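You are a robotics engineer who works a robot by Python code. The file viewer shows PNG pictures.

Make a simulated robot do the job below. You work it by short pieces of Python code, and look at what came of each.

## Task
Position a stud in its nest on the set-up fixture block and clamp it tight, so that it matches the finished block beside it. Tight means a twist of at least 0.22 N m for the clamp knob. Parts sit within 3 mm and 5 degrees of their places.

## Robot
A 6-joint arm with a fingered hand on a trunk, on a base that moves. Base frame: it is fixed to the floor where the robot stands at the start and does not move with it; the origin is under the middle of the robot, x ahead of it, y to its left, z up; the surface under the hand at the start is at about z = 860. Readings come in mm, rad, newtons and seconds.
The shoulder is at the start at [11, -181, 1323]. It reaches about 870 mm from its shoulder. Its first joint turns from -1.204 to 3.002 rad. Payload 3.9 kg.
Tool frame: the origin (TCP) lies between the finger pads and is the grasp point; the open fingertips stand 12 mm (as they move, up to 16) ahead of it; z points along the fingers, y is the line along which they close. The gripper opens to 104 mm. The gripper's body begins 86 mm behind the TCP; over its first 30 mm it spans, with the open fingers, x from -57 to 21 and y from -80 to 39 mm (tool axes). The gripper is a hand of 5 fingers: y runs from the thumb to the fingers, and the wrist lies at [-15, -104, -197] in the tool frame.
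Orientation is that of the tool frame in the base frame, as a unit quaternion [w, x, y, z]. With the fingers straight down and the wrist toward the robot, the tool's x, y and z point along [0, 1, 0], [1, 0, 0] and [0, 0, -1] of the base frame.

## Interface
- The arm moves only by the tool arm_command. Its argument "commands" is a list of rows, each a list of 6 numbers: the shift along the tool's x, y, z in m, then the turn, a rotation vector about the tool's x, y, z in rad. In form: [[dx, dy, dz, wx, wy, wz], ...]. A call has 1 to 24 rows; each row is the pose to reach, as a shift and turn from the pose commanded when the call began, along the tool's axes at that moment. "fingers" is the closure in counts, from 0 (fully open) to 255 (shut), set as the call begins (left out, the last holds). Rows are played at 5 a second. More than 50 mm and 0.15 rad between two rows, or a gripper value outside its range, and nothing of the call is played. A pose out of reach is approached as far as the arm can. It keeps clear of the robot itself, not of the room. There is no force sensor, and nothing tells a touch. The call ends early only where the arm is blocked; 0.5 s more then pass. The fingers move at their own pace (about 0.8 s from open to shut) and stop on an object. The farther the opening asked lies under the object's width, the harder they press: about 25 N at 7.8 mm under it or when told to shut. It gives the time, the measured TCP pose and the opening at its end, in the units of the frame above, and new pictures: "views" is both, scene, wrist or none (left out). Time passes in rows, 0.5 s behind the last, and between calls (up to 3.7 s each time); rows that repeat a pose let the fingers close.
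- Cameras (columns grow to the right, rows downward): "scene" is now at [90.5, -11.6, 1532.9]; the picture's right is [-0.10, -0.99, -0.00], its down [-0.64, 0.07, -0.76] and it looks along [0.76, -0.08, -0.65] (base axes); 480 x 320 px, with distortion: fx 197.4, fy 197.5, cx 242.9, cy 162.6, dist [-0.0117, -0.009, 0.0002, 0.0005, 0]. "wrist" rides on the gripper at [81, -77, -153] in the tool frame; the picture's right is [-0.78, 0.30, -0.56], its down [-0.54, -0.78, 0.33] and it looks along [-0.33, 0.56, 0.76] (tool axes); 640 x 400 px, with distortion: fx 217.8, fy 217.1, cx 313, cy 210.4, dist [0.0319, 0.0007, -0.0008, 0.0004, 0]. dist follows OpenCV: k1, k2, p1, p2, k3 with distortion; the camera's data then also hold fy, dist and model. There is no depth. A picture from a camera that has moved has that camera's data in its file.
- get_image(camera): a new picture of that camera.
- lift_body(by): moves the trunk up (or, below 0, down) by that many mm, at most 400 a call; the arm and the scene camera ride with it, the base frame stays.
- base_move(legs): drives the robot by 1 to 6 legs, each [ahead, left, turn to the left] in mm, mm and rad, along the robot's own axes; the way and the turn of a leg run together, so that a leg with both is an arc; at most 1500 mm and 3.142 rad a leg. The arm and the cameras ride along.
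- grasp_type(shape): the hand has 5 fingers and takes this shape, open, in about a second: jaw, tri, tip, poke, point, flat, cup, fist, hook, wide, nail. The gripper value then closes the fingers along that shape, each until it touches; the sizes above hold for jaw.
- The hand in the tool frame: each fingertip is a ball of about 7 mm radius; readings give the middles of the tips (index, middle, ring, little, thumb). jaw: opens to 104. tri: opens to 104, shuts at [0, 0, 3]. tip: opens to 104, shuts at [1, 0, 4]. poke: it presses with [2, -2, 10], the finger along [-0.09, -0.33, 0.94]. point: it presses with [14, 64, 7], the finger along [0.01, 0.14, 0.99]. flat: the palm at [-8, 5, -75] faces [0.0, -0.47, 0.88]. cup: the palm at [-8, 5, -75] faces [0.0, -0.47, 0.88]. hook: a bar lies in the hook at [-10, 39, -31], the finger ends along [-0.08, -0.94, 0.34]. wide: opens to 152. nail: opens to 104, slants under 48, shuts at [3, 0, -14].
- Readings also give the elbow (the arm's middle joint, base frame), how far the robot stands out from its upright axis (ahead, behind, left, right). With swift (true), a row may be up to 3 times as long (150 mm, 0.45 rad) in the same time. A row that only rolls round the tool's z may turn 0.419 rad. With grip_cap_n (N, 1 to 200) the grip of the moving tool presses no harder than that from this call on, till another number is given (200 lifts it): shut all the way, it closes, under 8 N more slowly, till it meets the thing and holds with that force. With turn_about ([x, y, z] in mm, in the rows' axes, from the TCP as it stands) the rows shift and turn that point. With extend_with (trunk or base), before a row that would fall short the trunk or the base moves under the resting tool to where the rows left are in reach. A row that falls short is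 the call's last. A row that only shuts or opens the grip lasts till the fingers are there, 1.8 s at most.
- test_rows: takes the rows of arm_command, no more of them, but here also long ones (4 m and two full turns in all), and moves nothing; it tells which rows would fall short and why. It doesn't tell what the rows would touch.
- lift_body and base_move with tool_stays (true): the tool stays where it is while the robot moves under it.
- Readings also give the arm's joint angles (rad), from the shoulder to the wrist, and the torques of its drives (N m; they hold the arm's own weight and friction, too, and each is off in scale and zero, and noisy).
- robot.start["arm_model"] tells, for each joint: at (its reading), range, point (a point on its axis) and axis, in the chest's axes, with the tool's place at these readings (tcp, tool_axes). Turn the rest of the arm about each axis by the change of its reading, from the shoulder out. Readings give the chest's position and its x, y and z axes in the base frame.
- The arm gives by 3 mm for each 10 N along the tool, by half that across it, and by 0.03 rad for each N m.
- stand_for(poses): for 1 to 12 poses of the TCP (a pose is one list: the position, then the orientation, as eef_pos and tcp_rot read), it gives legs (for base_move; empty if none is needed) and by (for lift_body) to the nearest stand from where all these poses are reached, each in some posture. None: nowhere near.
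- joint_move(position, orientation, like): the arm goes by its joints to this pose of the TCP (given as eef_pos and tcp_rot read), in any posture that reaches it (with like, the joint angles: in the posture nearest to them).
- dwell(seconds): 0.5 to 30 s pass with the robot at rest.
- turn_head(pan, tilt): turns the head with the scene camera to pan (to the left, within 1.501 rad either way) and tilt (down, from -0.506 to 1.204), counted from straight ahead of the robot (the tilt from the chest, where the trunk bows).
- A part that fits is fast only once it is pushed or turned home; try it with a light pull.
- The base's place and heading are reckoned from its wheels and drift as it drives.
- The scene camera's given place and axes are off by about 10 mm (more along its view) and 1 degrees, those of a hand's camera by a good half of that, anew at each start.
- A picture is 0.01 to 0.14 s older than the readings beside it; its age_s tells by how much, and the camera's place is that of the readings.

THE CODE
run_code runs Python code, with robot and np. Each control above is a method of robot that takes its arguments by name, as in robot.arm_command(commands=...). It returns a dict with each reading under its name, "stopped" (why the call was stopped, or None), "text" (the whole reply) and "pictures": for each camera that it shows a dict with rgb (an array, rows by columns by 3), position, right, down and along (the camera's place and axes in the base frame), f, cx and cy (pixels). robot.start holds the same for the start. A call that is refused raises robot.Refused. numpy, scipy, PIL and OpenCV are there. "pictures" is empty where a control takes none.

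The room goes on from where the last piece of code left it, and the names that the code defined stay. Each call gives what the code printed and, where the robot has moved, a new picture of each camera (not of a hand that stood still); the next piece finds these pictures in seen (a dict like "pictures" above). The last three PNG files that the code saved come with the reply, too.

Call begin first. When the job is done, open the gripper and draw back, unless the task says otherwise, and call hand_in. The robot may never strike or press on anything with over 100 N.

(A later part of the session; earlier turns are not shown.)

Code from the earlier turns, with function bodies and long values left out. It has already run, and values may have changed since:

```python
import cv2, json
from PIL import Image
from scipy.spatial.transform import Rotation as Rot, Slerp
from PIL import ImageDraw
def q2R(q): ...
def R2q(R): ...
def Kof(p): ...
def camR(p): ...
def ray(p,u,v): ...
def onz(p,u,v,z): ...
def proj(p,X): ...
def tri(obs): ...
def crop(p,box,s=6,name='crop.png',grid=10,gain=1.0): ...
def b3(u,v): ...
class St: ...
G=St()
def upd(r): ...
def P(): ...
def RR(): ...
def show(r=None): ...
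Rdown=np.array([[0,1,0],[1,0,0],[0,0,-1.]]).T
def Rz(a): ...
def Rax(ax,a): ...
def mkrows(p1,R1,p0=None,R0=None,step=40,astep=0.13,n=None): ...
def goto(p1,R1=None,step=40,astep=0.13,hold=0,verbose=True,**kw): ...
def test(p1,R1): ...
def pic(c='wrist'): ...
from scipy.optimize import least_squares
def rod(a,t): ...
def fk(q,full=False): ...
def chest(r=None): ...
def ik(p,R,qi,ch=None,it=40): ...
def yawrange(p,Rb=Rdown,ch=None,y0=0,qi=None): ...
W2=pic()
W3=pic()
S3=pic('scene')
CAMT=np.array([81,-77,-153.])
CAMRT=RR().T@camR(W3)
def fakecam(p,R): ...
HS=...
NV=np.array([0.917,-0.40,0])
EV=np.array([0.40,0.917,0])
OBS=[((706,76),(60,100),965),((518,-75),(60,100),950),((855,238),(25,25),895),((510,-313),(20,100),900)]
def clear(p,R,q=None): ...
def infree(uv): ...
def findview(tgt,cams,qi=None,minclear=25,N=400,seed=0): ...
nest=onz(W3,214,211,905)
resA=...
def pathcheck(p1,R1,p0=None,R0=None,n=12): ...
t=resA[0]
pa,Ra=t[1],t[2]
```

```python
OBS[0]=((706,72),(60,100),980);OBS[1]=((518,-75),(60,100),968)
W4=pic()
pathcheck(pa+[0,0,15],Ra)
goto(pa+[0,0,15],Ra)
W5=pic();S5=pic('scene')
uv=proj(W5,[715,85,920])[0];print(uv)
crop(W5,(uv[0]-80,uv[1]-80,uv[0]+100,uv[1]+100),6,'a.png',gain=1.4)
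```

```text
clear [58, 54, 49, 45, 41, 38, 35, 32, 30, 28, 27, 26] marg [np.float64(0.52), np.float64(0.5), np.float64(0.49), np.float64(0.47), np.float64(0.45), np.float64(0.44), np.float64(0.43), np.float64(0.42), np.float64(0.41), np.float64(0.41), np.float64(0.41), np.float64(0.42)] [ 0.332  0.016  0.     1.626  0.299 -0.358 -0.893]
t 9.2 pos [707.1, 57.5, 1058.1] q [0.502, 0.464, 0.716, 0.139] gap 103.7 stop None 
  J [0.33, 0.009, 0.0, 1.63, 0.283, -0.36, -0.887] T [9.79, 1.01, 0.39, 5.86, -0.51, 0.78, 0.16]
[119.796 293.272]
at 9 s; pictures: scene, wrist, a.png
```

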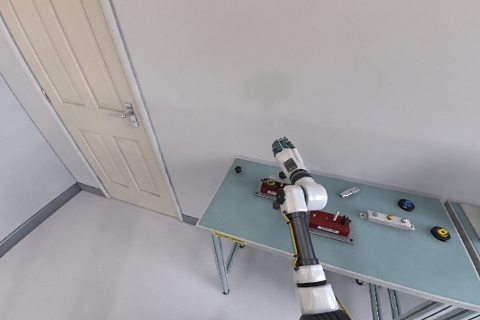

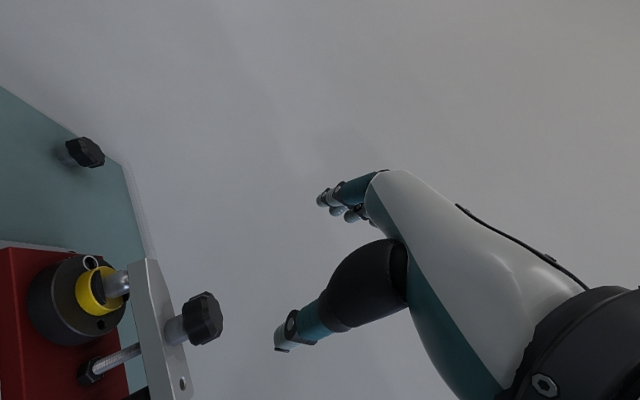

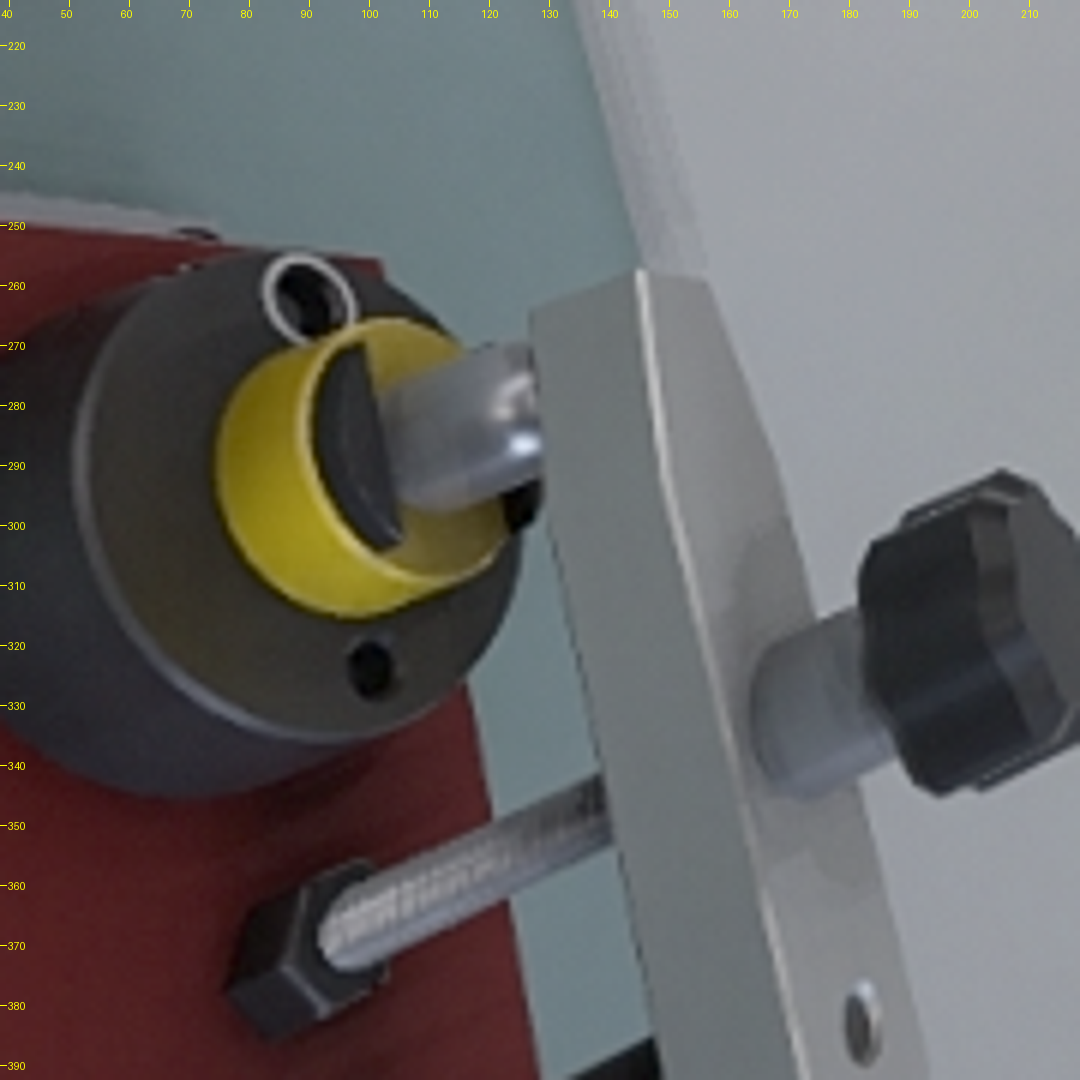

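```python
def look(p,tgt,half=60,size=900,name='v.png',gain=1.4,up=(0,0,1),save=True):
    o=np.array(p['position']);d=np.array(tgt,float)-o;L=np.linalg.norm(d);d/=L
    r=np.cross(d,up);r/=np.linalg.norm(r);dn=np.cross(d,r)
    g=(np.arange(size)-size/2+.5)*2*half/size
    X=np.array(tgt,float)+g[None,:,None]*r+g[:,None,None]*dn
    uv=proj(p,X.reshape(-1,3)).reshape(size,size,2).astype(np.float32)
    im=cv2.remap(p['rgb'],uv[...,0],uv[...,1],cv2.INTER_CUBIC)
    im=(255*(im/255.)**(1/gain)).astype(np.uint8)
    if save: Image.fromarray(im).save(name)
    return im
def ortho(p,c,z,half=60,size=900,name='o.png',gain=1.4,ang=0,grid=10,save=True):
    # picture up = base x (turned by ang), left = base y
    g=(np.arange(size)-size/2+.5)*2*half/size
    ex=Rz(ang)@[1,0,0];ey=Rz(ang)@[0,1,0]
    X=np.array([c[0],c[1],z],float)-g[None,:,None]*ey-g[:,None,None]*ex
    uv=proj(p,X.reshape(-1,3)).reshape(size,size,2).astype(np.float32)
    im=cv2.remap(p['rgb'],uv[...,0],uv[...,1],cv2.INTER_CUBIC)
    im=(255*(im/255.)**(1/gain)).astype(np.uint8)
    I=Image.fromarray(im);d=ImageDraw.Draw(I);s=size/2/half
    if grid and ang==0:
        for y in range(int(np.ceil((c[1]-half)/grid))*grid,int(c[1]+half),grid):
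            U=size/2-(y-c[1])*s;d.line([U,0,U,8],fill=(255,255,0));d.text((U-10,10),str(y),fill=(255,255,0))
        for x in range(int(np.ceil((c[0]-half)/grid))*grid,int(c[0]+half),grid):
            V=size/2-(x-c[0])*s;d.line([0,V,8,V],fill=(255,255,0));d.text((10,V-5),str(x),fill=(255,255,0))
    if save:I.save(name)
    return I
print('ring',tri([(W5,90,262),(W3,199.7,195.6),(W4,196.5,207.5)]))
print('heelhole',tri([(W5,182,383),(W3,267.7,260)]))
print('knobtop',tri([(W5,214,316),(W3,258,228.5)]))
look(W5,[718,95,930],60,name='a.png')
res=[]
for el,dist in [(12,200),(15,180),(15,220),(10,240)]:
    cams=[np.array([720,95,930])+dist*(np.cos(np.radians(el))*(Rz(a)@-NV)+np.array([0,0,np.sin(np.radians(el))])) for a in (-60,-45,-30,-15,0)]
    res=findview(np.array([720,95,930]),cams,N=2500,minclear=15)
    print(el,dist,len(res))
    for t in res[:3]: print('  ',round(t[0],2),t[1],t[2][:,2],t[2][:,1],t[3],round(t[4]),t[5],t[6])
    if dist==240: resB=res
    if dist==220: resC=res
```

```text
ring (array([725.298, 115.111, 908.652]), [[-0.7, -4.5], [1.3, 1.7], [0.9, 0.3]])
heelhole (array([685.117,  22.252, 944.762]), [[-0.6, -2.5], [0.7, 1.2]])
knobtop (array([696.822,  51.152, 973.599]), [[-1.1, -4.2], [1.9, 2.6]])
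12 200 6
   2.14 [648.334  68.351 975.502] [ 0.288 -0.773 -0.565] [ 0.697 -0.235  0.677] [ 0.424 -0.24   0.     0.966 -1.847 -1.01   1.251] 21 [223.922 196.197] [603.768 252.464 971.582]
   2.18 [619.994  36.235 991.742] [ 0.365 -0.794 -0.487] [ 0.657 -0.151  0.738] [ 0.274 -0.178  0.     1.191 -1.898 -0.899  1.26 ] 22 [168.516 160.886] [566.973 217.016 971.582]
   2.22 [ 628.282   41.073 1005.998] [ 0.38  -0.821 -0.427] [ 0.689 -0.056  0.722] [ 0.283 -0.174  0.     1.199 -1.941 -0.854  1.19 ] 24 [163.96  168.917] [566.973 217.016 971.582]
15 180 3
   2.06 [645.612  48.242 990.875] [ 0.135 -0.839 -0.527] [ 0.767 -0.248  0.592] [ 0.496 -0.233  0.     0.919 -1.777 -1.11   1.042] 21 [200.695 170.45 ] [616.698 234.947 976.587]
   2.29 [ 639.169   52.702 1023.286] [ 0.187 -0.911 -0.368] [ 0.673 -0.154  0.723] [ 0.474 -0.226  0.     0.918 -2.007 -1.16   1.188] 21 [137.868 186.024] [616.698 234.947 976.587]
   2.31 [616.914  45.519 980.602] [ 0.173 -0.819 -0.547] [ 0.531 -0.39   0.752] [ 0.453 -0.237  0.     0.896 -1.874 -1.265  1.418] 31 [162.592 167.346] [616.698 234.947 976.587]
15 220 8
   1.84 [643.409  60.615 987.727] [ 0.368 -0.722 -0.586] [ 0.843 -0.006  0.537] [ 0.302 -0.227  0.     1.27  -1.558 -0.715  0.733] 24 [227.901 181.917] [553.774 227.54  986.94 ]
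   2.08 [ 636.43    35.474 1038.166] [ 0.574 -0.741 -0.35 ] [0.719 0.251 0.648] [ 0.189 -0.077  0.     1.431 -1.798 -0.481  0.935] 16 [143.353 169.357] [525.134 180.001 986.94 ]
   2.17 [585.755  40.948 994.665] [ 0.307 -0.789 -0.532] [ 0.591 -0.28   0.756] [ 0.222 -0.239  0.     1.271 -1.887 -1.009  1.284] 21 [137.157 145.653] [553.774 227.54  986.94 ]
10 240 2
   2.29 [ 596.427   66.473 1006.091] [ 0.38  -0.821 -0.427] [ 0.689 -0.056  0.722] [ 0.185 -0.249  0.     1.31  -2.005 -0.852  1.17 ] 34 [174.09  165.573] [535.118 242.416 971.676]
   2.33 [ 603.464   70.277 1011.625] [ 0.43  -0.81  -0.398] [ 0.669 -0.009  0.743] [ 0.182 -0.233  0.     1.314 -2.051 -0.809  1.222] 39 [170.627 180.684] [535.118 242.416 971.676]
at 9 s; pictures: a.png
```

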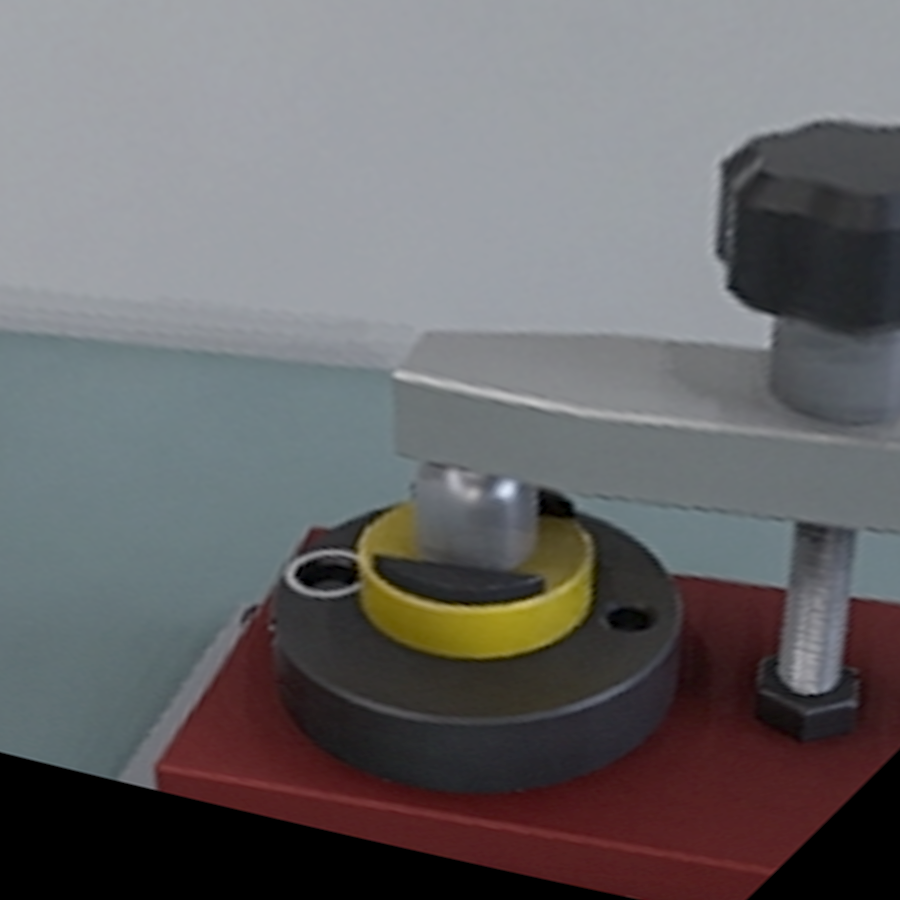

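```python
goto(P()+[0,0,30],verbose=False)
pathcheck([560,-110,1060],Rdown)
goto([560,-110,1060],Rdown)
CB=np.array([520,-85,900.])
V={}
def viewpose(c,yaw,z,off=(-15,-65)):
    R=Rz(yaw)@Rdown; d=Rz(yaw)@np.array([off[0],off[1],0.]); return np.array([c[0]+d[0],c[1]+d[1],z]),R
p,R=viewpose(CB,0,1015);pathcheck(p,R);goto(p,R,hold=2);V['b0']=pic()
uv=proj(V['b0'],CB)[0];crop(V['b0'],(uv[0]-110,uv[1]-110,uv[0]+110,uv[1]+110),5,'a.png',gain=1.4)
```

```text
clear [54, 53, 52, 53, 58, 66, 67, 68, 70, 73, 75, 78] marg [np.float64(0.41), np.float64(0.43), np.float64(0.47), np.float64(0.51), np.float64(0.57), np.float64(0.62), np.float64(0.63), np.float64(0.62), np.float64(0.62), np.float64(0.58), np.float64(0.51), np.float64(0.45)] [ 0.428  0.64   0.     1.822  0.617 -1.554  0.155]
t 12.1 pos [561.2, -109.9, 1061.6] q [0.0, 0.706, 0.708, -0.001] gap 103.7 stop None 
  J [0.426, 0.649, 0.0, 1.836, 0.623, -1.56, 0.162] T [8.74, 10.9, 0.02, 3.9, -0.63, 0.65, 0.11]
clear [80, 75, 71, 67, 63, 58, 54, 50, 46, 41, 37, 33] marg [np.float64(0.44), np.float64(0.46), np.float64(0.49), np.float64(0.51), np.float64(0.54), np.float64(0.57), np.float64(0.6), np.float64(0.62), np.float64(0.61), np.float64(0.6), np.float64(0.59), np.float64(0.59)] [ 0.062  0.983  0.     1.925  0.831 -1.206  0.322]
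t 14.2 pos [504.3, -149.6, 1013.4] q [0.0, 0.706, 0.708, 0.0] gap 103.7 stop None 
  J [0.054, 0.99, 0.0, 1.932, 0.829, -1.199, 0.328] T [6.23, 14.23, 0.03, 2.97, -0.82, 0.43, 0.06]
at 14 s; pictures: scene, wrist, a.png
```

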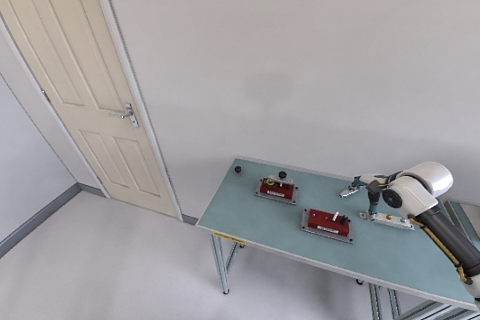

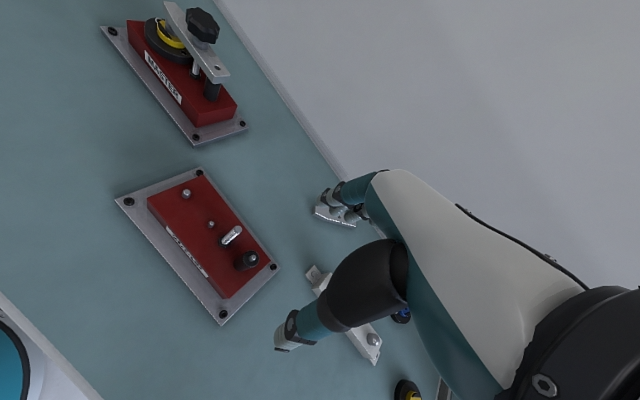

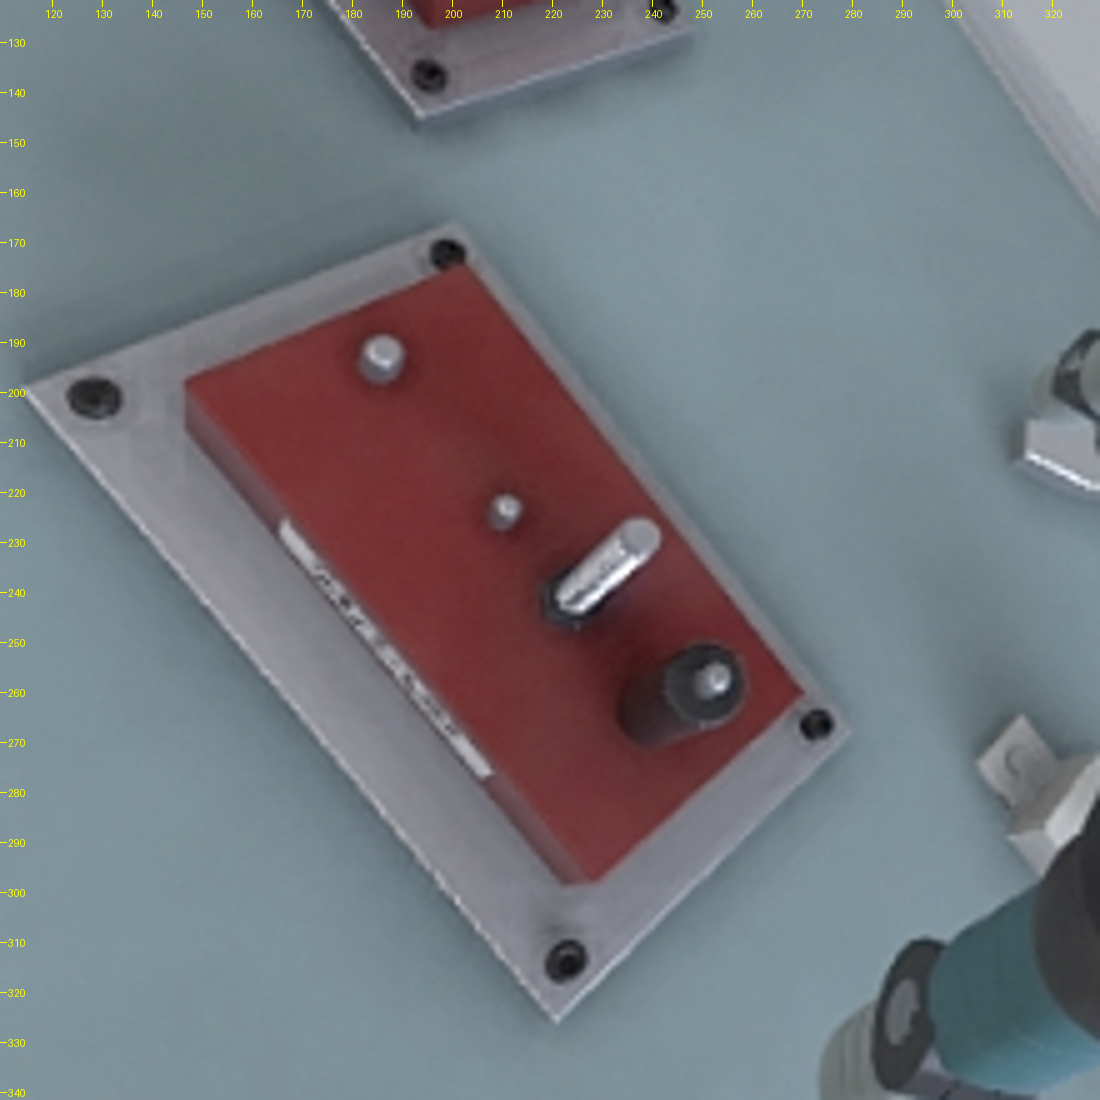

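```python
for nm,yaw,z,off in [('b1',-35,1015,(-15,-65)),('b2',-70,1015,(0,-50)),('b3',-100,1030,(20,-60)),('b4',-30,1100,(30,-90)),('b5',30,1015,(20,-70)),('b6',55,1020,(30,-50))]:
    p,R=viewpose(CB,yaw,z,off);pathcheck(p,R,n=5)
    r=goto(p,R,hold=2);V[nm]=pic()
    if np.linalg.norm(P()-p)>5: print(r['text']);break
ims=[V[k]['rgb'] for k in ['b1','b2','b3','b4','b5','b6'] if k in V]
Image.fromarray(np.vstack([np.hstack(ims[i:i+2]) for i in range(0,len(ims)-1,2)])).save('a.png')
```

```text
clear [31, 32, 32, 33, 33] marg [np.float64(0.59), np.float64(0.53), np.float64(0.48), np.float64(0.45), np.float64(0.38)] [ 0.077  0.687  0.     2.085  0.26  -1.623  0.835]
t 15.9 pos [470.7, -130.2, 1015.6] q [0.0, 0.889, 0.458, 0.0] gap 103.7 stop None 
  J [0.07, 0.696, 0.0, 2.098, 0.26, -1.628, 0.85] T [6.17, 9.96, 0.34, 4.33, -1.05, 0.3, 0.08]
clear [34, 33, 33, 33, 33] marg [np.float64(0.38), np.float64(0.27), np.float64(0.19), np.float64(0.13), np.float64(0.08)] [ 0.322  0.246  0.     1.888 -0.386 -1.927  0.993]
t 17.5 pos [473.0, -101.5, 1014.5] q [0.0, 0.984, 0.179, 0.004] gap 103.7 stop None 
  J [0.312, 0.25, 0.0, 1.911, -0.377, -1.929, 0.991] T [8.08, 5.87, 0.62, 4.51, -0.9, 0.35, 0.07]
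clear [32, 36, 40, 44, 48] marg [np.float64(0.09), np.float64(0.03), np.float64(-0.03), np.float64(-0.1), np.float64(-0.16)] [ 0.451  0.165  0.     1.737 -0.612 -2.17   1.318]
t 18.4 pos [468.7, -97.7, 1018.6] q [0.003, 0.997, 0.073, 0.004] gap 103.7 stop None 
  J [0.363, 0.199, 0.0, 1.845, -0.504, -2.009, 1.11] T [8.79, 5.39, 0.03, 4.4, -0.8, 0.28, 0.09]
clock: 18.4
eef_pos: [468.7, -97.7, 1018.6]
tcp_rot: [0.003, 0.997, 0.073, 0.004]
finger_gap: 103.7
shape: jaw
fingertips: [[5.6, 57.6, 2.8], [-11.6, 59.3, 3.6], [-29.0, 58.9, -0.2], [-43.1, 56.7, -18.0], [0.2, -59.3, 2.5]]
joint angles: [0.363, 0.199, 0.0, 1.845, -0.504, -2.009, 1.11]
joint torques: [8.79, 5.39, 0.03, 4.4, -0.8, 0.28, 0.09]
elbow: [192.0, 41.8, 1030.8]
out of reach, approached as far as the arm can: row 3 (row 3: joint 5 at its end (1 is at the shoulder); short by 7.0 mm and 0.122 rad)
joints allow a turn about the tool's z of: [0.0, -2.967]
trunk travel left (down, up): [-425.0, 32.0]
robot x, y, heading: [35.4, 282.9, 0.003]
stands out: [467.0, 298.0, 284.0, 467.0]
chest position: [11.7, 282.5, 1321.7]
chest axes: [[1.0, 0.0083, -0.0042], [-0.0083, 1.0, 0.0025], [0.0042, -0.0025, 1.0]]
head pan, tilt: [-0.101, 0.696]
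at 18 s; pictures: scene, wrist, a.png
```

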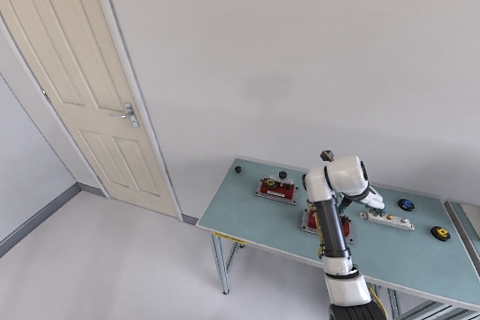

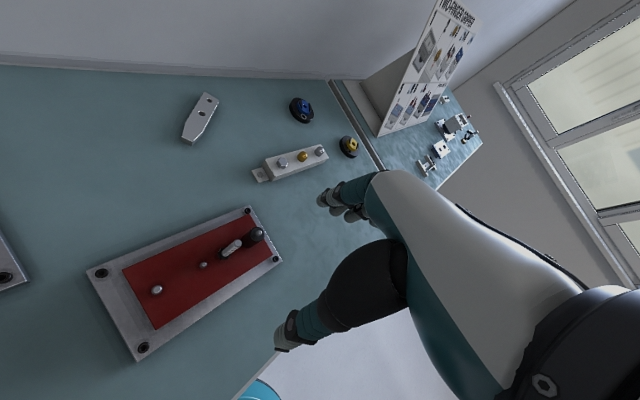

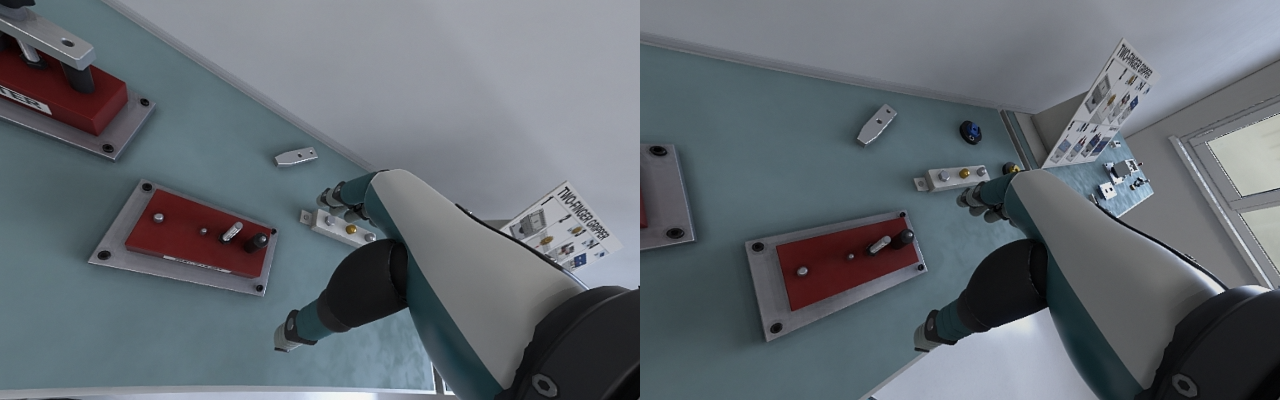

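```python
for nm,yaw,z,off in [('b4',-30,1070,(40,-90)),('b5',25,1015,(20,-70)),('b6',50,1020,(40,-50))]:
    p,R=viewpose(CB,yaw,z,off);pathcheck(p,R,n=5)
    r=goto(p,R,hold=2);V[nm]=pic()
    if np.linalg.norm(P()-p)>5: print(r['text']);break
ims=[V[k]['rgb'] for k in ['b3','b4','b5','b6'] if k in V]
Image.fromarray(np.vstack([np.hstack(ims[i:i+2]) for i in range(0,len(ims)-1,2)])).save('a.png')
```

```text
clear [37, 49, 62, 75, 88] marg [np.float64(0.0), np.float64(0.07), np.float64(0.14), np.float64(0.27), np.float64(0.44)] [ 0.247  0.871  0.     1.928  0.514 -1.565  0.725]
t 20.4 pos [509.2, -184.0, 1072.5] q [0.001, 0.865, 0.501, -0.001] gap 103.7 stop None 
  J [0.255, 0.873, 0.0, 1.937, 0.513, -1.58, 0.724] T [6.7, 13.05, -0.13, 4.13, -0.9, 0.48, 0.17]
clear [90, 76, 62, 47, 33] marg [np.float64(0.43), np.float64(0.55), np.float64(0.62), np.float64(0.62), np.float64(0.57)] [ 0.475  0.723  0.     1.547  0.979 -1.434 -0.403]
t 22.9 pos [568.3, -139.5, 1013.7] q [-0.002, 0.538, 0.843, -0.001] gap 103.7 stop None 
  J [0.466, 0.728, 0.0, 1.56, 0.981, -1.433, -0.393] T [8.9, 11.52, 0.11, 4.6, -0.34, 0.59, 0.1]
clear [32, 33, 35, 36, 38] marg [np.float64(0.57), np.float64(0.52), np.float64(0.46), np.float64(0.4), np.float64(0.34)] [ 0.66   0.58   0.     1.393  1.041 -1.663 -0.816]
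t 24.4 pos [583.6, -86.6, 1021.5] q [0.0, 0.344, 0.939, 0.002] gap 103.7 stop None 
  J [0.649, 0.59, 0.0, 1.412, 1.051, -1.662, -0.803] T [11.15, 9.29, 0.14, 4.77, -0.16, 0.49, 0.19]
at 24 s; pictures: scene, wrist, a.png
```

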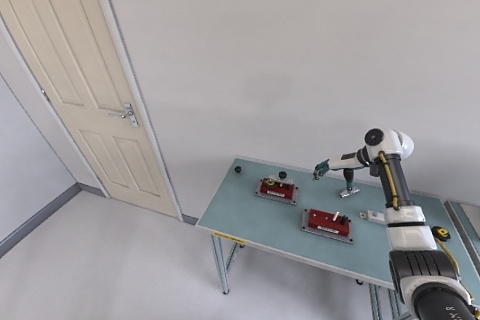

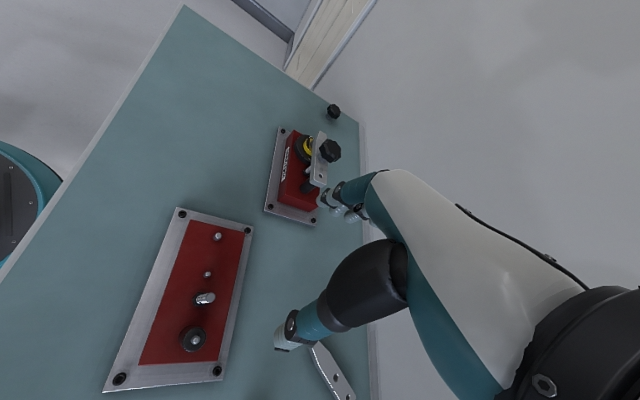

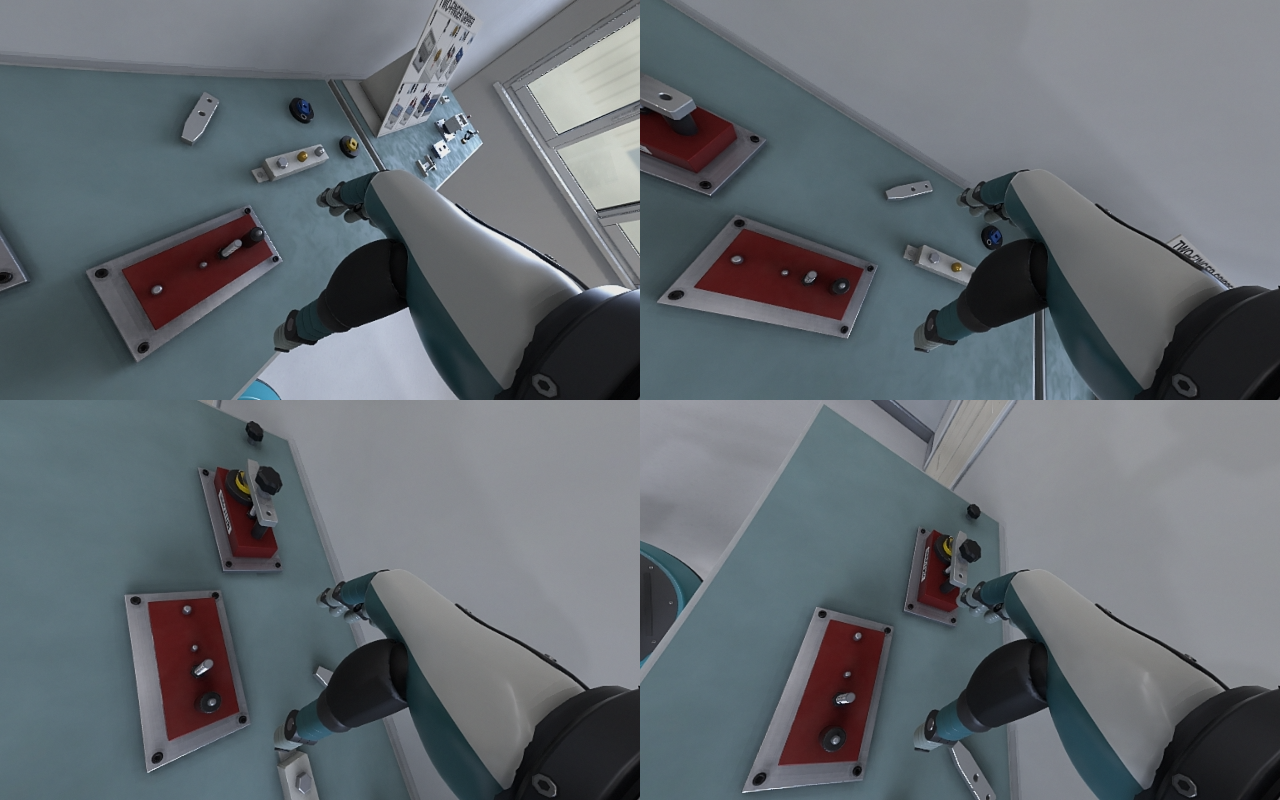

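```python
V['w3']=W3;V['w4']=W4;V['w5']=W5
def blob(p,uv,rad=9,dark=True,thr=None):
    g=p['rgb'].astype(float).mean(2)
    u,v=uv;H,Wd=g.shape
    if not(rad+1<u<Wd-rad-1 and rad+1<v<H-rad-1):return None
    x0,y0=int(u-rad),int(v-rad);c=g[y0:y0+2*rad+1,x0:x0+2*rad+1]
    cm=p['rgb'][y0:y0+2*rad+1,x0:x0+2*rad+1].astype(float).max(2)
    hi=np.percentile(cm,70);lo=cm.min()
    if hi-lo<35: return None
    m=(cm<(lo*0.4+hi*0.6)-8).astype(np.uint8)
    n,lab,st,cen=cv2.connectedComponentsWithStats(m)
    best=None
    for i in range(1,n):
        x,y,w,h,a=st[i]
        if x==0 or y==0 or x+w==m.shape[1] or y+h==m.shape[0] or a<8: continue
        d=np.hypot(cen[i][0]+x0-u,cen[i][1]+y0-v)
        if best is None or d<best[0]:best=(d,i)
    if best is None:return None
    from scipy.ndimage import binary_fill_holes
    mm=binary_fill_holes(lab==best[1]);ys,xs=np.nonzero(mm)
    return np.array([xs.mean()+x0,ys.mean()+y0])
PT={}
for n,uv in dict(s1=(199,172),s2=(128,201),s3=(272.5,266),s4=(222.5,313.5)).items(): PT[n]=onz(V['b0'],*uv,868)
for n,uv in dict(f1=(143.5,206),f2=(210,177),f3=(282,269),f4=(235,316.5)).items(): PT[n]=onz(W3,*uv,868)
OB=[]
for k,p in V.items():
    for n,X in PT.items():
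        if (X-p['position'])@p['along']<50: continue
        uv=proj(p,X)[0];b=blob(p,uv,rad=12)
        if b is None: b=blob(p,uv,rad=8)
        if b is not None and np.linalg.norm(b-uv)<8: OB.append((k,n,b));print(k,n,uv,b-uv)
```

```text
b0 s1 [199. 172.] [-0.143  0.429]
b0 s2 [128. 201.] [0.342 0.151]
b0 s3 [272.5 266. ] [0.324 0.5  ]
b0 s4 [222.5 313.5] [0.132 0.237]
b0 f1 [114.199  34.081] [-2.182 -3.133]
b0 f3 [243.759 125.67 ] [-1.499 -2.411]
b0 f4 [197.529 140.24 ] [-2.318 -3.424]
b1 s1 [150.206 188.201] [-3.549 -1.576]
b1 s2 [108.733 256.754] [-5.102 -1.975]
b1 s3 [274.673 232.418] [-1.513 -1.178]
b1 s4 [261.586 288.888] [-2.536 -1.063]
b2 s1 [122.603 248.226] [-5.058 -1.635]
b2 s3 [264.744 216.325] [-3.177 -1.425]
b2 s4 [283.086 268.254] [-2.672 -1.185]
b3 s4 [279.391 257.852] [-4.529  0.803]
b4 s1 [103.351 221.97 ] [-4.397  0.983]
b4 s3 [232.646 267.466] [-2.84   0.631]
b4 s4 [207.225 328.251] [-3.388  0.843]
b5 s1 [214.878 193.158] [0.24  1.636]
b5 s2 [135.3   198.246] [-0.036  2.032]
b5 s3 [241.706 315.707] [0.377 3.293]
b5 s4 [157.353 352.812] [-0.423  4.348]
b5 f1 [205.176  74.124] [ 0.19  -1.824]
b5 f3 [277.571 166.254] [-0.071 -1.754]
b5 f4 [228.451 165.979] [-0.084 -2.345]
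b6 s1 [246.03  226.424] [0.941 3.664]
b6 s2 [180.456 209.931] [1.627 4.048]
b6 s3 [215.521 364.268] [1.347 6.1  ]
b6 f1 [280.846 130.428] [1.743 0.455]
b6 f3 [311.397 219.945] [1.603 0.055]
b6 f4 [267.993 206.331] [ 2.2   -0.139]
w3 s1 [238.02  365.615] [2.89  5.729]
w3 f1 [143.5 206. ] [-0.     0.394]
w3 f2 [210. 177.] [-0.135  0.486]
w3 f3 [282. 269.] [0.323 0.323]
w3 f4 [235.  316.5] [ 0.182 -0.009]
w4 s1 [230.323 356.948] [2.073 5.302]
w4 f1 [146.329 215.527] [-0.099  0.848]
w4 f2 [206.142 187.589] [-0.436  0.911]
w4 f3 [271.864 270.823] [-0.278  0.729]
w4 f4 [227.991 313.657] [-0.341  0.393]
at 24 s; pictures: none, as the robot has not moved
```

```python
def corr(p,c,dv=None):
    if 'raw' in p: p=p['raw']
    R=camR(p);o=dict(p);o['raw']=p
    R2=R@Rot.from_rotvec(c[3:6]).as_matrix();pos=np.array(p['position'])+R@c[:3]
    if dv is not None:
        R2=R2@Rot.from_rotvec(dv[3:]).as_matrix();pos=pos+dv[:3]
    o['position']=pos;o['right'],o['down'],o['along']=R2.T;return o
def BA(V,OB,PT,c0=np.zeros(6),cs=(6,0.012),vs=(0.7,0.0025),sp=0.3,fixc=False):
    ks=sorted(set(o[0] for o in OB));ns=sorted(set(o[1] for o in OB))
    def un(x): return x[:6],{n:x[6+3*i:9+3*i] for i,n in enumerate(ns)},{k:x[6+3*len(ns)+6*i:12+3*len(ns)+6*i] for i,k in enumerate(ks)}
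    def f(x):
        c,X,D=un(x);r=[]
        for k in ks:
            p=corr(V[k],c,D[k]);oo=[o for o in OB if o[0]==k]
            r.append(((proj(p,[X[o[1]] for o in oo])-np.array([o[2] for o in oo]))/sp).ravel())
        for k in ks: r.append(np.r_[D[k][:3]/vs[0],D[k][3:]/vs[1]])
        r.append(np.r_[(c-c0)[:3]/cs[0],(c-c0)[3:]/cs[1]]*(1000 if fixc else 1))
        return np.concatenate(r)
    x0=np.r_[c0,np.concatenate([PT[n] for n in ns]),np.zeros(6*len(ks))]
    s=least_squares(f,x0,x_scale='jac',loss='soft_l1',f_scale=2)
    c,X,D=un(s.x);cov=np.linalg.inv(s.jac.T@s.jac);sd=np.sqrt(np.diag(cov))
    print('rms px',np.sqrt(np.mean(s.fun[:2*len(OB)]**2))*sp,'c',c,'sd',sd[:6])
    for i,n in enumerate(ns):print(n,X[n],sd[6+3*i:9+3*i])
    return c,X,D
CC,PX,DV=BA(V,OB,PT)
for k in DV:print(k,DV[k][:3],DV[k][3:]*1000)
print(np.linalg.norm(PX['s1']-PX['s3']),np.linalg.norm(PX['s1']-PX['s2']),np.linalg.norm(PX['f1']-PX['f4']),np.linalg.norm(PX['f1']-PX['f2']))
```

```text
rms px 0.10745714396503163 c [ 3.817 -3.752  4.53  -0.002  0.001  0.008] sd [3.804 2.661 5.081 0.005 0.005 0.004]
f1 [703.901 154.954 876.987] [1.379 1.252 6.998]
f2 [779.368 122.204 874.286] [ 7.18   1.963 15.044]
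f3 [712.958 -25.116 876.214] [1.053 0.993 6.796]
f4 [638.406   8.132 876.321] [0.811 0.794 6.74 ]
s1 [593.304 -24.051 876.534] [0.7   0.68  6.712]
s2 [519.222   9.627 874.494] [0.712 0.783 6.895]
s3 [ 528.055 -171.701  874.109] [0.866 0.966 6.972]
s4 [ 453.045 -138.266  874.606] [0.801 0.859 6.944]
b0 [-0.093  0.2    0.334] [ 0.571 -0.76   0.781]
b1 [-0.059 -0.31  -0.276] [-0.702  0.543 -0.042]
b2 [-0.088  0.813  0.13 ] [-1.527 -1.681 -0.239]
b3 [ 0.084 -0.423  0.143] [1.756 0.816 0.111]
b4 [ 0.086 -0.193  0.406] [0.584 1.082 0.221]
b5 [ 0.492  0.111 -0.994] [ 0.35   0.097 -0.908]
b6 [-0.256 -0.01  -0.006] [-0.167 -0.581  0.178]
w3 [-0.154 -0.035  0.019] [-0.884 -0.027  0.339]
w4 [ 0.009 -0.068  0.082] [-0.027  0.505 -0.118]
161.44337888121902 81.40316340369564 160.76882129780887 82.3112436789617
at 24 s; pictures: none, as the robot has not moved
```

```python
cands=[('t1',np.array([590,-120,1075.]),Rz(10)@Rax([0,1,0],-35)@Rdown),
       ('t2',np.array([560,-170,1070.]),Rz(-15)@Rax([0,1,0],-25)@Rax([1,0,0],-25)@Rdown),
       ('t3',np.array([520,-90,1030.]),Rz(-15)@Rax([1,0,0],28)@Rdown),
       ('t4',np.array([470,-120,1030.]),Rz(10)@Rax([0,1,0],18)@Rdown)]
p0,R0=P(),RR()
for nm,p,R in cands:
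    c=fakecam(p,R);print(nm,proj(c,[PX[n] for n in ['s1','s2','s3','s4']]).round().tolist());pathcheck(p,R,p0,R0,n=6);p0,R0=p,R
```

```text
t1 [[123.0, 323.0], [-31.0, 396.0], [211.0, 476.0], [68.0, 697.0]]
clear [39, 43, 46, 50, 54, 59] marg [np.float64(0.35), np.float64(0.55), np.float64(0.8), np.float64(0.76), np.float64(0.68), np.float64(0.64)] [ 0.02   0.931  0.     1.875  0.8   -0.517  0.16 ]
t2 [[-97.0, 246.0], [-743.0, 505.0], [147.0, 350.0], [62.0, 493.0]]
clear [59, 60, 61, 62, 63, 63] marg [np.float64(0.64), np.float64(0.6), np.float64(0.57), np.float64(0.57), np.float64(0.59), np.float64(0.64)] [ 0.218  0.452  0.     1.871 -0.284 -1.178  0.32 ]
t3 [[262.0, 242.0], [229.0, 289.0], [355.0, 291.0], [333.0, 350.0]]
clear [63, 59, 56, 54, 51, 40] marg [np.float64(0.64), np.float64(0.57), np.float64(0.52), np.float64(0.51), np.float64(0.52), np.float64(0.55)] [-0.024  1.06   0.     1.959  1.035 -0.946  0.789]
t4 [[274.0, 140.0], [222.0, 155.0], [314.0, 234.0], [269.0, 258.0]]
clear [40, 39, 38, 37, 33, 30] marg [np.float64(0.55), np.float64(0.57), np.float64(0.58), np.float64(0.56), np.float64(0.39), np.float64(0.24)] [ 0.313  0.8    0.     1.898  0.875 -1.768  0.09 ]
at 24 s; pictures: none, as the robot has not moved
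```

```python
cands=[('t1',np.array([500,-110,1040.]),Rz(0)@Rax([0,1,0],-30)@Rdown),
       ('t2',np.array([480,-90,1040.]),Rz(-15)@Rax([0,1,0],-15)@Rax([1,0,0],-22)@Rdown),
       ('t3',np.array([560,-150,1030.]),Rz(-15)@Rax([1,0,0],28)@Rdown),
       ('t4',np.array([540,-140,1030.]),Rz(10)@Rax([0,1,0],18)@Rdown)]
for nm,p,R in cands:
    c=fakecam(p,R);print(nm,proj(c,[PX[n] for n in ['s1','s2','s3','s4']]).round().tolist());pathcheck(p,R,n=6)
    r=goto(p,R,hold=2);V[nm]=pic()
    if np.linalg.norm(P()-p)>5: print(r['text']);break
ims=[V[k]['rgb'] for k in ['t1','t2','t3','t4'] if k in V]
Image.fromarray(np.vstack([np.hstack(ims[i:i+2]) for i in range(0,len(ims)-1,2)])).save('a.png')
def detect(V,PX,c,keys=None):
    OB=[]
    for k,p in V.items():
        if keys and k not in keys: continue
        pc=corr(p,c)
        for n,X in PX.items():
            if (X-p['position'])@p['along']<50: continue
            uv=proj(pc,X)[0];b=None
            for rad in (12,8,16,6):
                b=blob(p,uv,rad=rad)
                if b is not None: break
            if b is not None and np.linalg.norm(b-uv)<6: OB.append((k,n,b))
    return OB
OB=detect(V,PX,CC);print(len(OB),[(k,n) for k,n,b in OB if k[0]=='t'])
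CC,PX,DV=BA(V,OB,PX)
for k in DV:print(k,DV[k][:3],DV[k][3:]*1000)
```

```text
t1 [[188.0, 248.0], [118.0, 282.0], [271.0, 334.0], [231.0, 399.0]]
clear [39, 37, 34, 32, 30, 28] marg [np.float64(0.35), np.float64(0.6), np.float64(0.68), np.float64(0.54), np.float64(0.49), None] [-0.571  1.316  0.     1.971 -0.404 -0.358  1.684]
t 26.9 pos [511.6, -108.4, 1037.1] q [0.165, 0.646, 0.727, 0.161] gap 103.7 stop None 
  J [-0.529, 1.351, 0.0, 1.958, -0.175, -0.302, 1.435] T [4.94, 12.89, 0.34, 1.71, -0.34, 0.09, 0.04]
clock: 26.9
eef_pos: [511.6, -108.4, 1037.1]
tcp_rot: [0.165, 0.646, 0.727, 0.161]
finger_gap: 103.7
shape: jaw
fingertips: [[5.6, 57.6, 2.8], [-11.6, 59.3, 3.6], [-29.0, 58.9, -0.2], [-43.1, 56.7, -18.0], [0.2, -59.3, 2.5]]
joint angles: [-0.529, 1.351, 0.0, 1.958, -0.175, -0.302, 1.435]
joint torques: [4.94, 12.89, 0.34, 1.71, -0.34, 0.09, 0.04]
elbow: [43.6, -217.2, 1248.0]
out of reach, approached as far as the arm can: row 8 (row 8: the arm can't take that pose from this posture; short by 13.0 mm and 0.122 rad)
joints allow a turn about the tool's z of: [2.094, 0.0]
trunk travel left (down, up): [-425.0, 32.0]
robot x, y, heading: [35.4, 282.9, 0.003]
stands out: [534.0, 298.0, 284.0, 580.0]
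chest position: [10.4, 280.9, 1322.5]
chest axes: [[1.0, 0.0083, -0.0033], [-0.0083, 1.0, 0.0039], [0.0033, -0.0039, 1.0]]
head pan, tilt: [-0.101, 0.696]
Traceback (most recent call last):
  File "code18", line 11, in <module>
    Image.fromarray(np.vstack([np.hstack(ims[i:i+2]) for i in range(0,len(ims)-1,2)])).save('a.png')
                    ~~~~~~~~~^^^^^^^^^^^^^^^^^^^^^^^^^^^^^^^^^^^^^^^^^^^^^^^^^^^^^^^^
ValueError: need at least one array to concatenate
at 27 s; pictures: scene, wrist
```

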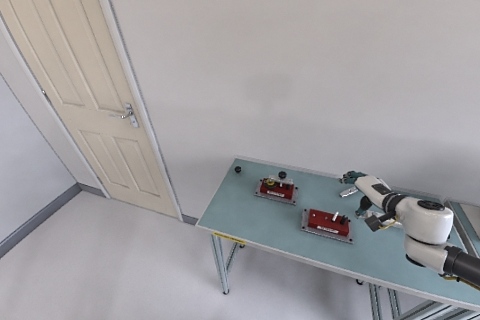

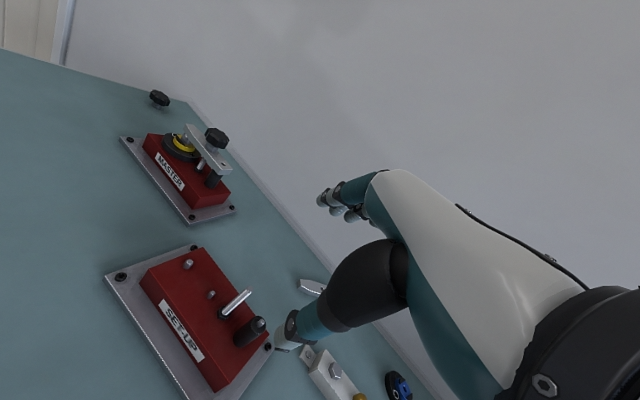

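```python
def pathinfo(p1,R1,p0=None,R0=None,n=12,q=None):
    p0=P() if p0 is None else p0;R0=RR() if R0 is None else R0
    q=np.array(G.last['joint angles'] if q is None else q);w=Rot.from_matrix(R0.T@R1).as_rotvec();cl=[];ms=[]
    for t in np.linspace(0,1,n)[1:]:
        p=p0+(np.array(p1)-p0)*t;R=R0@Rot.from_rotvec(w*t).as_matrix();q,ok,m=ik(p,R,q);cl.append(clear(p,R,q));ms.append(m if ok else -9)
    return min(cl),min(ms),q
def sgoto(p,R,mc=15,**kw):
    cl,m,q=pathinfo(p,R)
    if cl<mc or m<0.02: raise RuntimeError(f'path not ok clear {cl:.0f} marg {m:.2f} q {q}')
    r=goto(p,R,**kw)
    if np.linalg.norm(P()-p)>6 or r['stopped']: print(r['text']); raise RuntimeError('short')
    return r
sgoto([570,-120,1050],Rdown)
for nm,p,R in cands[2:]:
    sgoto(p,R,hold=2);V[nm]=pic()
def detect(V,PX,c,keys=None):
    OB=[]
    for k,p in V.items():
        if keys and k not in keys: continue
        pc=corr(p,c)
        for n,X in PX.items():
            if (X-p['position'])@p['along']<50: continue
            uv=proj(pc,X)[0];b=None
            for rad in (12,8,16,6):
                b=blob(p,uv,rad=rad)
                if b is not None: break
            if b is not None and np.linalg.norm(b-uv)<6: OB.append((k,n,b))
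    return OB
OB=detect(V,PX,CC);print(len(OB),[(k,n) for k,n,b in OB if k[0]=='t'])
CC,PX,DV=BA(V,OB,PX)
for k in DV:print(k,DV[k][:3],DV[k][3:]*1000)
```

```text
t 28.6 pos [571.5, -118.9, 1047.8] q [-0.002, 0.706, 0.708, -0.001] gap 103.7 stop None 
  J [-0.796, 2.227, 0.0, 1.773, 0.695, -0.162, 1.546] T [10.09, 9.61, 0.2, -1.76, -0.21, -0.03, 0.21]
Traceback (most recent call last):
  File "code19", line 16, in <module>
    sgoto(p,R,hold=2);V[nm]=pic()
    ~~~~~^^^^^^^^^^^^
  File "code19", line 10, in sgoto
    if cl<mc or m<0.02: raise RuntimeError(f'path not ok clear {cl:.0f} marg {m:.2f} q {q}')
                        ^^^^^^^^^^^^^^^^^^^^^^^^^^^^^^^^^^^^^^^^^^^^^^^^^^^^^^^^^^^^^^^^^^^^
RuntimeError: path not ok clear 48 marg -9.00 q [-0.862  2.082  0.     1.67   1.271  0.158  1.315]
at 29 s; pictures: scene, wrist
```

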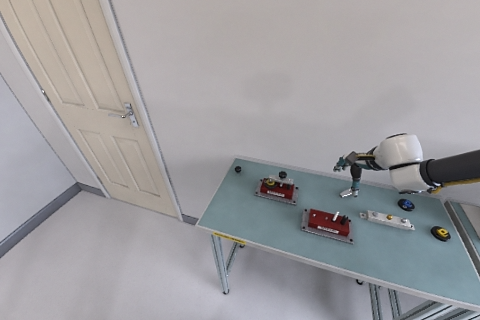

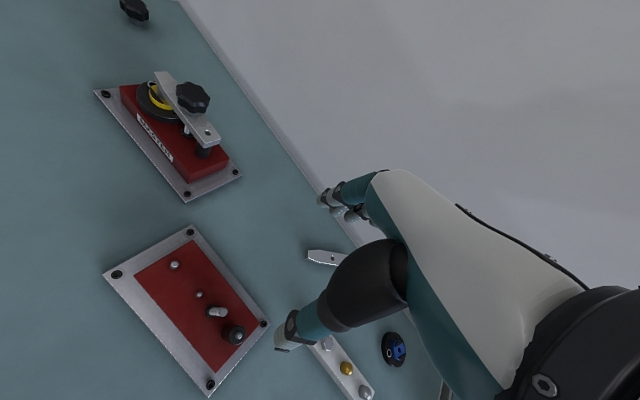

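```python
V['e1']=pic()
test([560,-120,1130],Rdown)
r=goto([560,-120,1130],Rdown)
qw,ok,m=ik([560,-120,1130],Rdown,[0.426,0.649,0,1.836,0.623,-1.56,0.162]);print(qw,ok,m)
qa=np.array(G.last['joint angles']);cp,cR=chest()
for t in np.linspace(0,1,6): print(cp+cR@fk(qa+(qw-qa)*t)[0])
```

```text
every row is in reach
fingertips at the last pose, as now bent (base frame): [[617.0, -115.0, 1128.0], [618.0, -132.0, 1127.0], [618.0, -149.0, 1131.0], [616.0, -164.0, 1150.0], [500.0, -120.0, 1129.0]]
t 29.7 pos [558.9, -119.5, 1128.9] q [-0.003, 0.709, 0.705, 0.001] gap 103.7 stop None 
  J [-0.504, 2.218, 0.0, 1.918, 1.309, -0.346, 0.979] T [8.41, 12.53, 0.4, -2.54, -0.52, 0.35, 0.04]
[ 0.578  0.691  0.     1.834  0.689 -1.705  0.172] True 0.30199501377174864
[ 557.16  -119.407 1133.546]
[ 540.006 -194.644 1157.258]
[ 523.153 -235.262 1153.524]
[ 520.468 -235.507 1135.137]
[ 535.567 -195.107 1121.282]
[ 560.061 -120.054 1129.951]
at 30 s; pictures: scene, wrist
```

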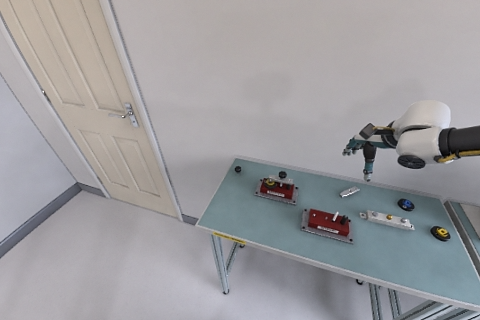

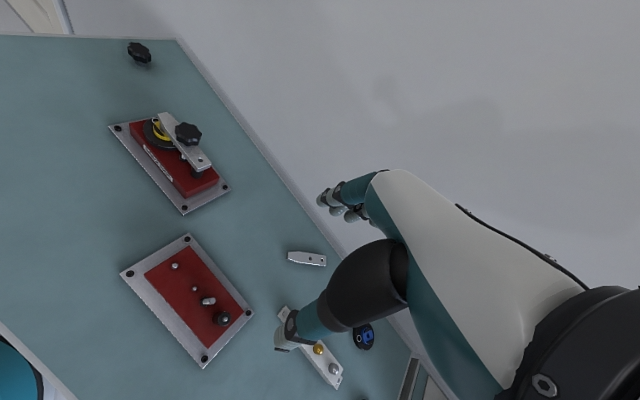

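```python
V['e2']=pic()
r=upd(robot.joint_move(position=[560,-120,1130],orientation=R2q(Rdown),like=[float(v) for v in qw]));show()
V['e3']=pic()
for nm,p,R in cands[2:]:
    sgoto(p,R,hold=2);V[nm]=pic()
OB=detect(V,PX,CC);print(len(OB),[(k,n) for k,n,b in OB if k[0]=='t'])
CC,PX,DV=BA(V,OB,PX)
for k in DV:print(k,DV[k][:3],DV[k][3:]*1000)
```

```text
t 33.6 pos [561.0, -119.5, 1129.5] q [0.0, 0.707, 0.708, -0.001] gap 103.7 stop None 
  J [0.586, 0.695, 0.0, 1.845, 0.693, -1.719, 0.178] T [9.87, 9.95, 0.1, 3.58, -0.51, 0.71, 0.11]
t 35.5 pos [559.9, -150.0, 1030.8] q [-0.148, 0.771, 0.589, 0.192] gap 103.7 stop None 
  J [0.227, 0.958, 0.0, 1.682, 1.133, -1.084, 0.517] T [7.95, 14.21, 0.46, 3.37, -0.62, 0.61, 0.1]
t 37.4 pos [538.9, -140.6, 1031.0] q [-0.098, 0.633, 0.758, -0.119] gap 103.7 stop None 
  J [0.604, 0.593, 0.0, 1.546, 0.642, -1.817, -0.164] T [9.84, 9.28, 0.24, 4.7, -0.61, 0.33, 0.08]
Traceback (most recent call last):
  File "code21", line 7, in <module>
    OB=detect(V,PX,CC);print(len(OB),[(k,n) for k,n,b in OB if k[0]=='t'])
       ^^^^^^
NameError: name 'detect' is not defined
at 37 s; pictures: scene, wrist
```

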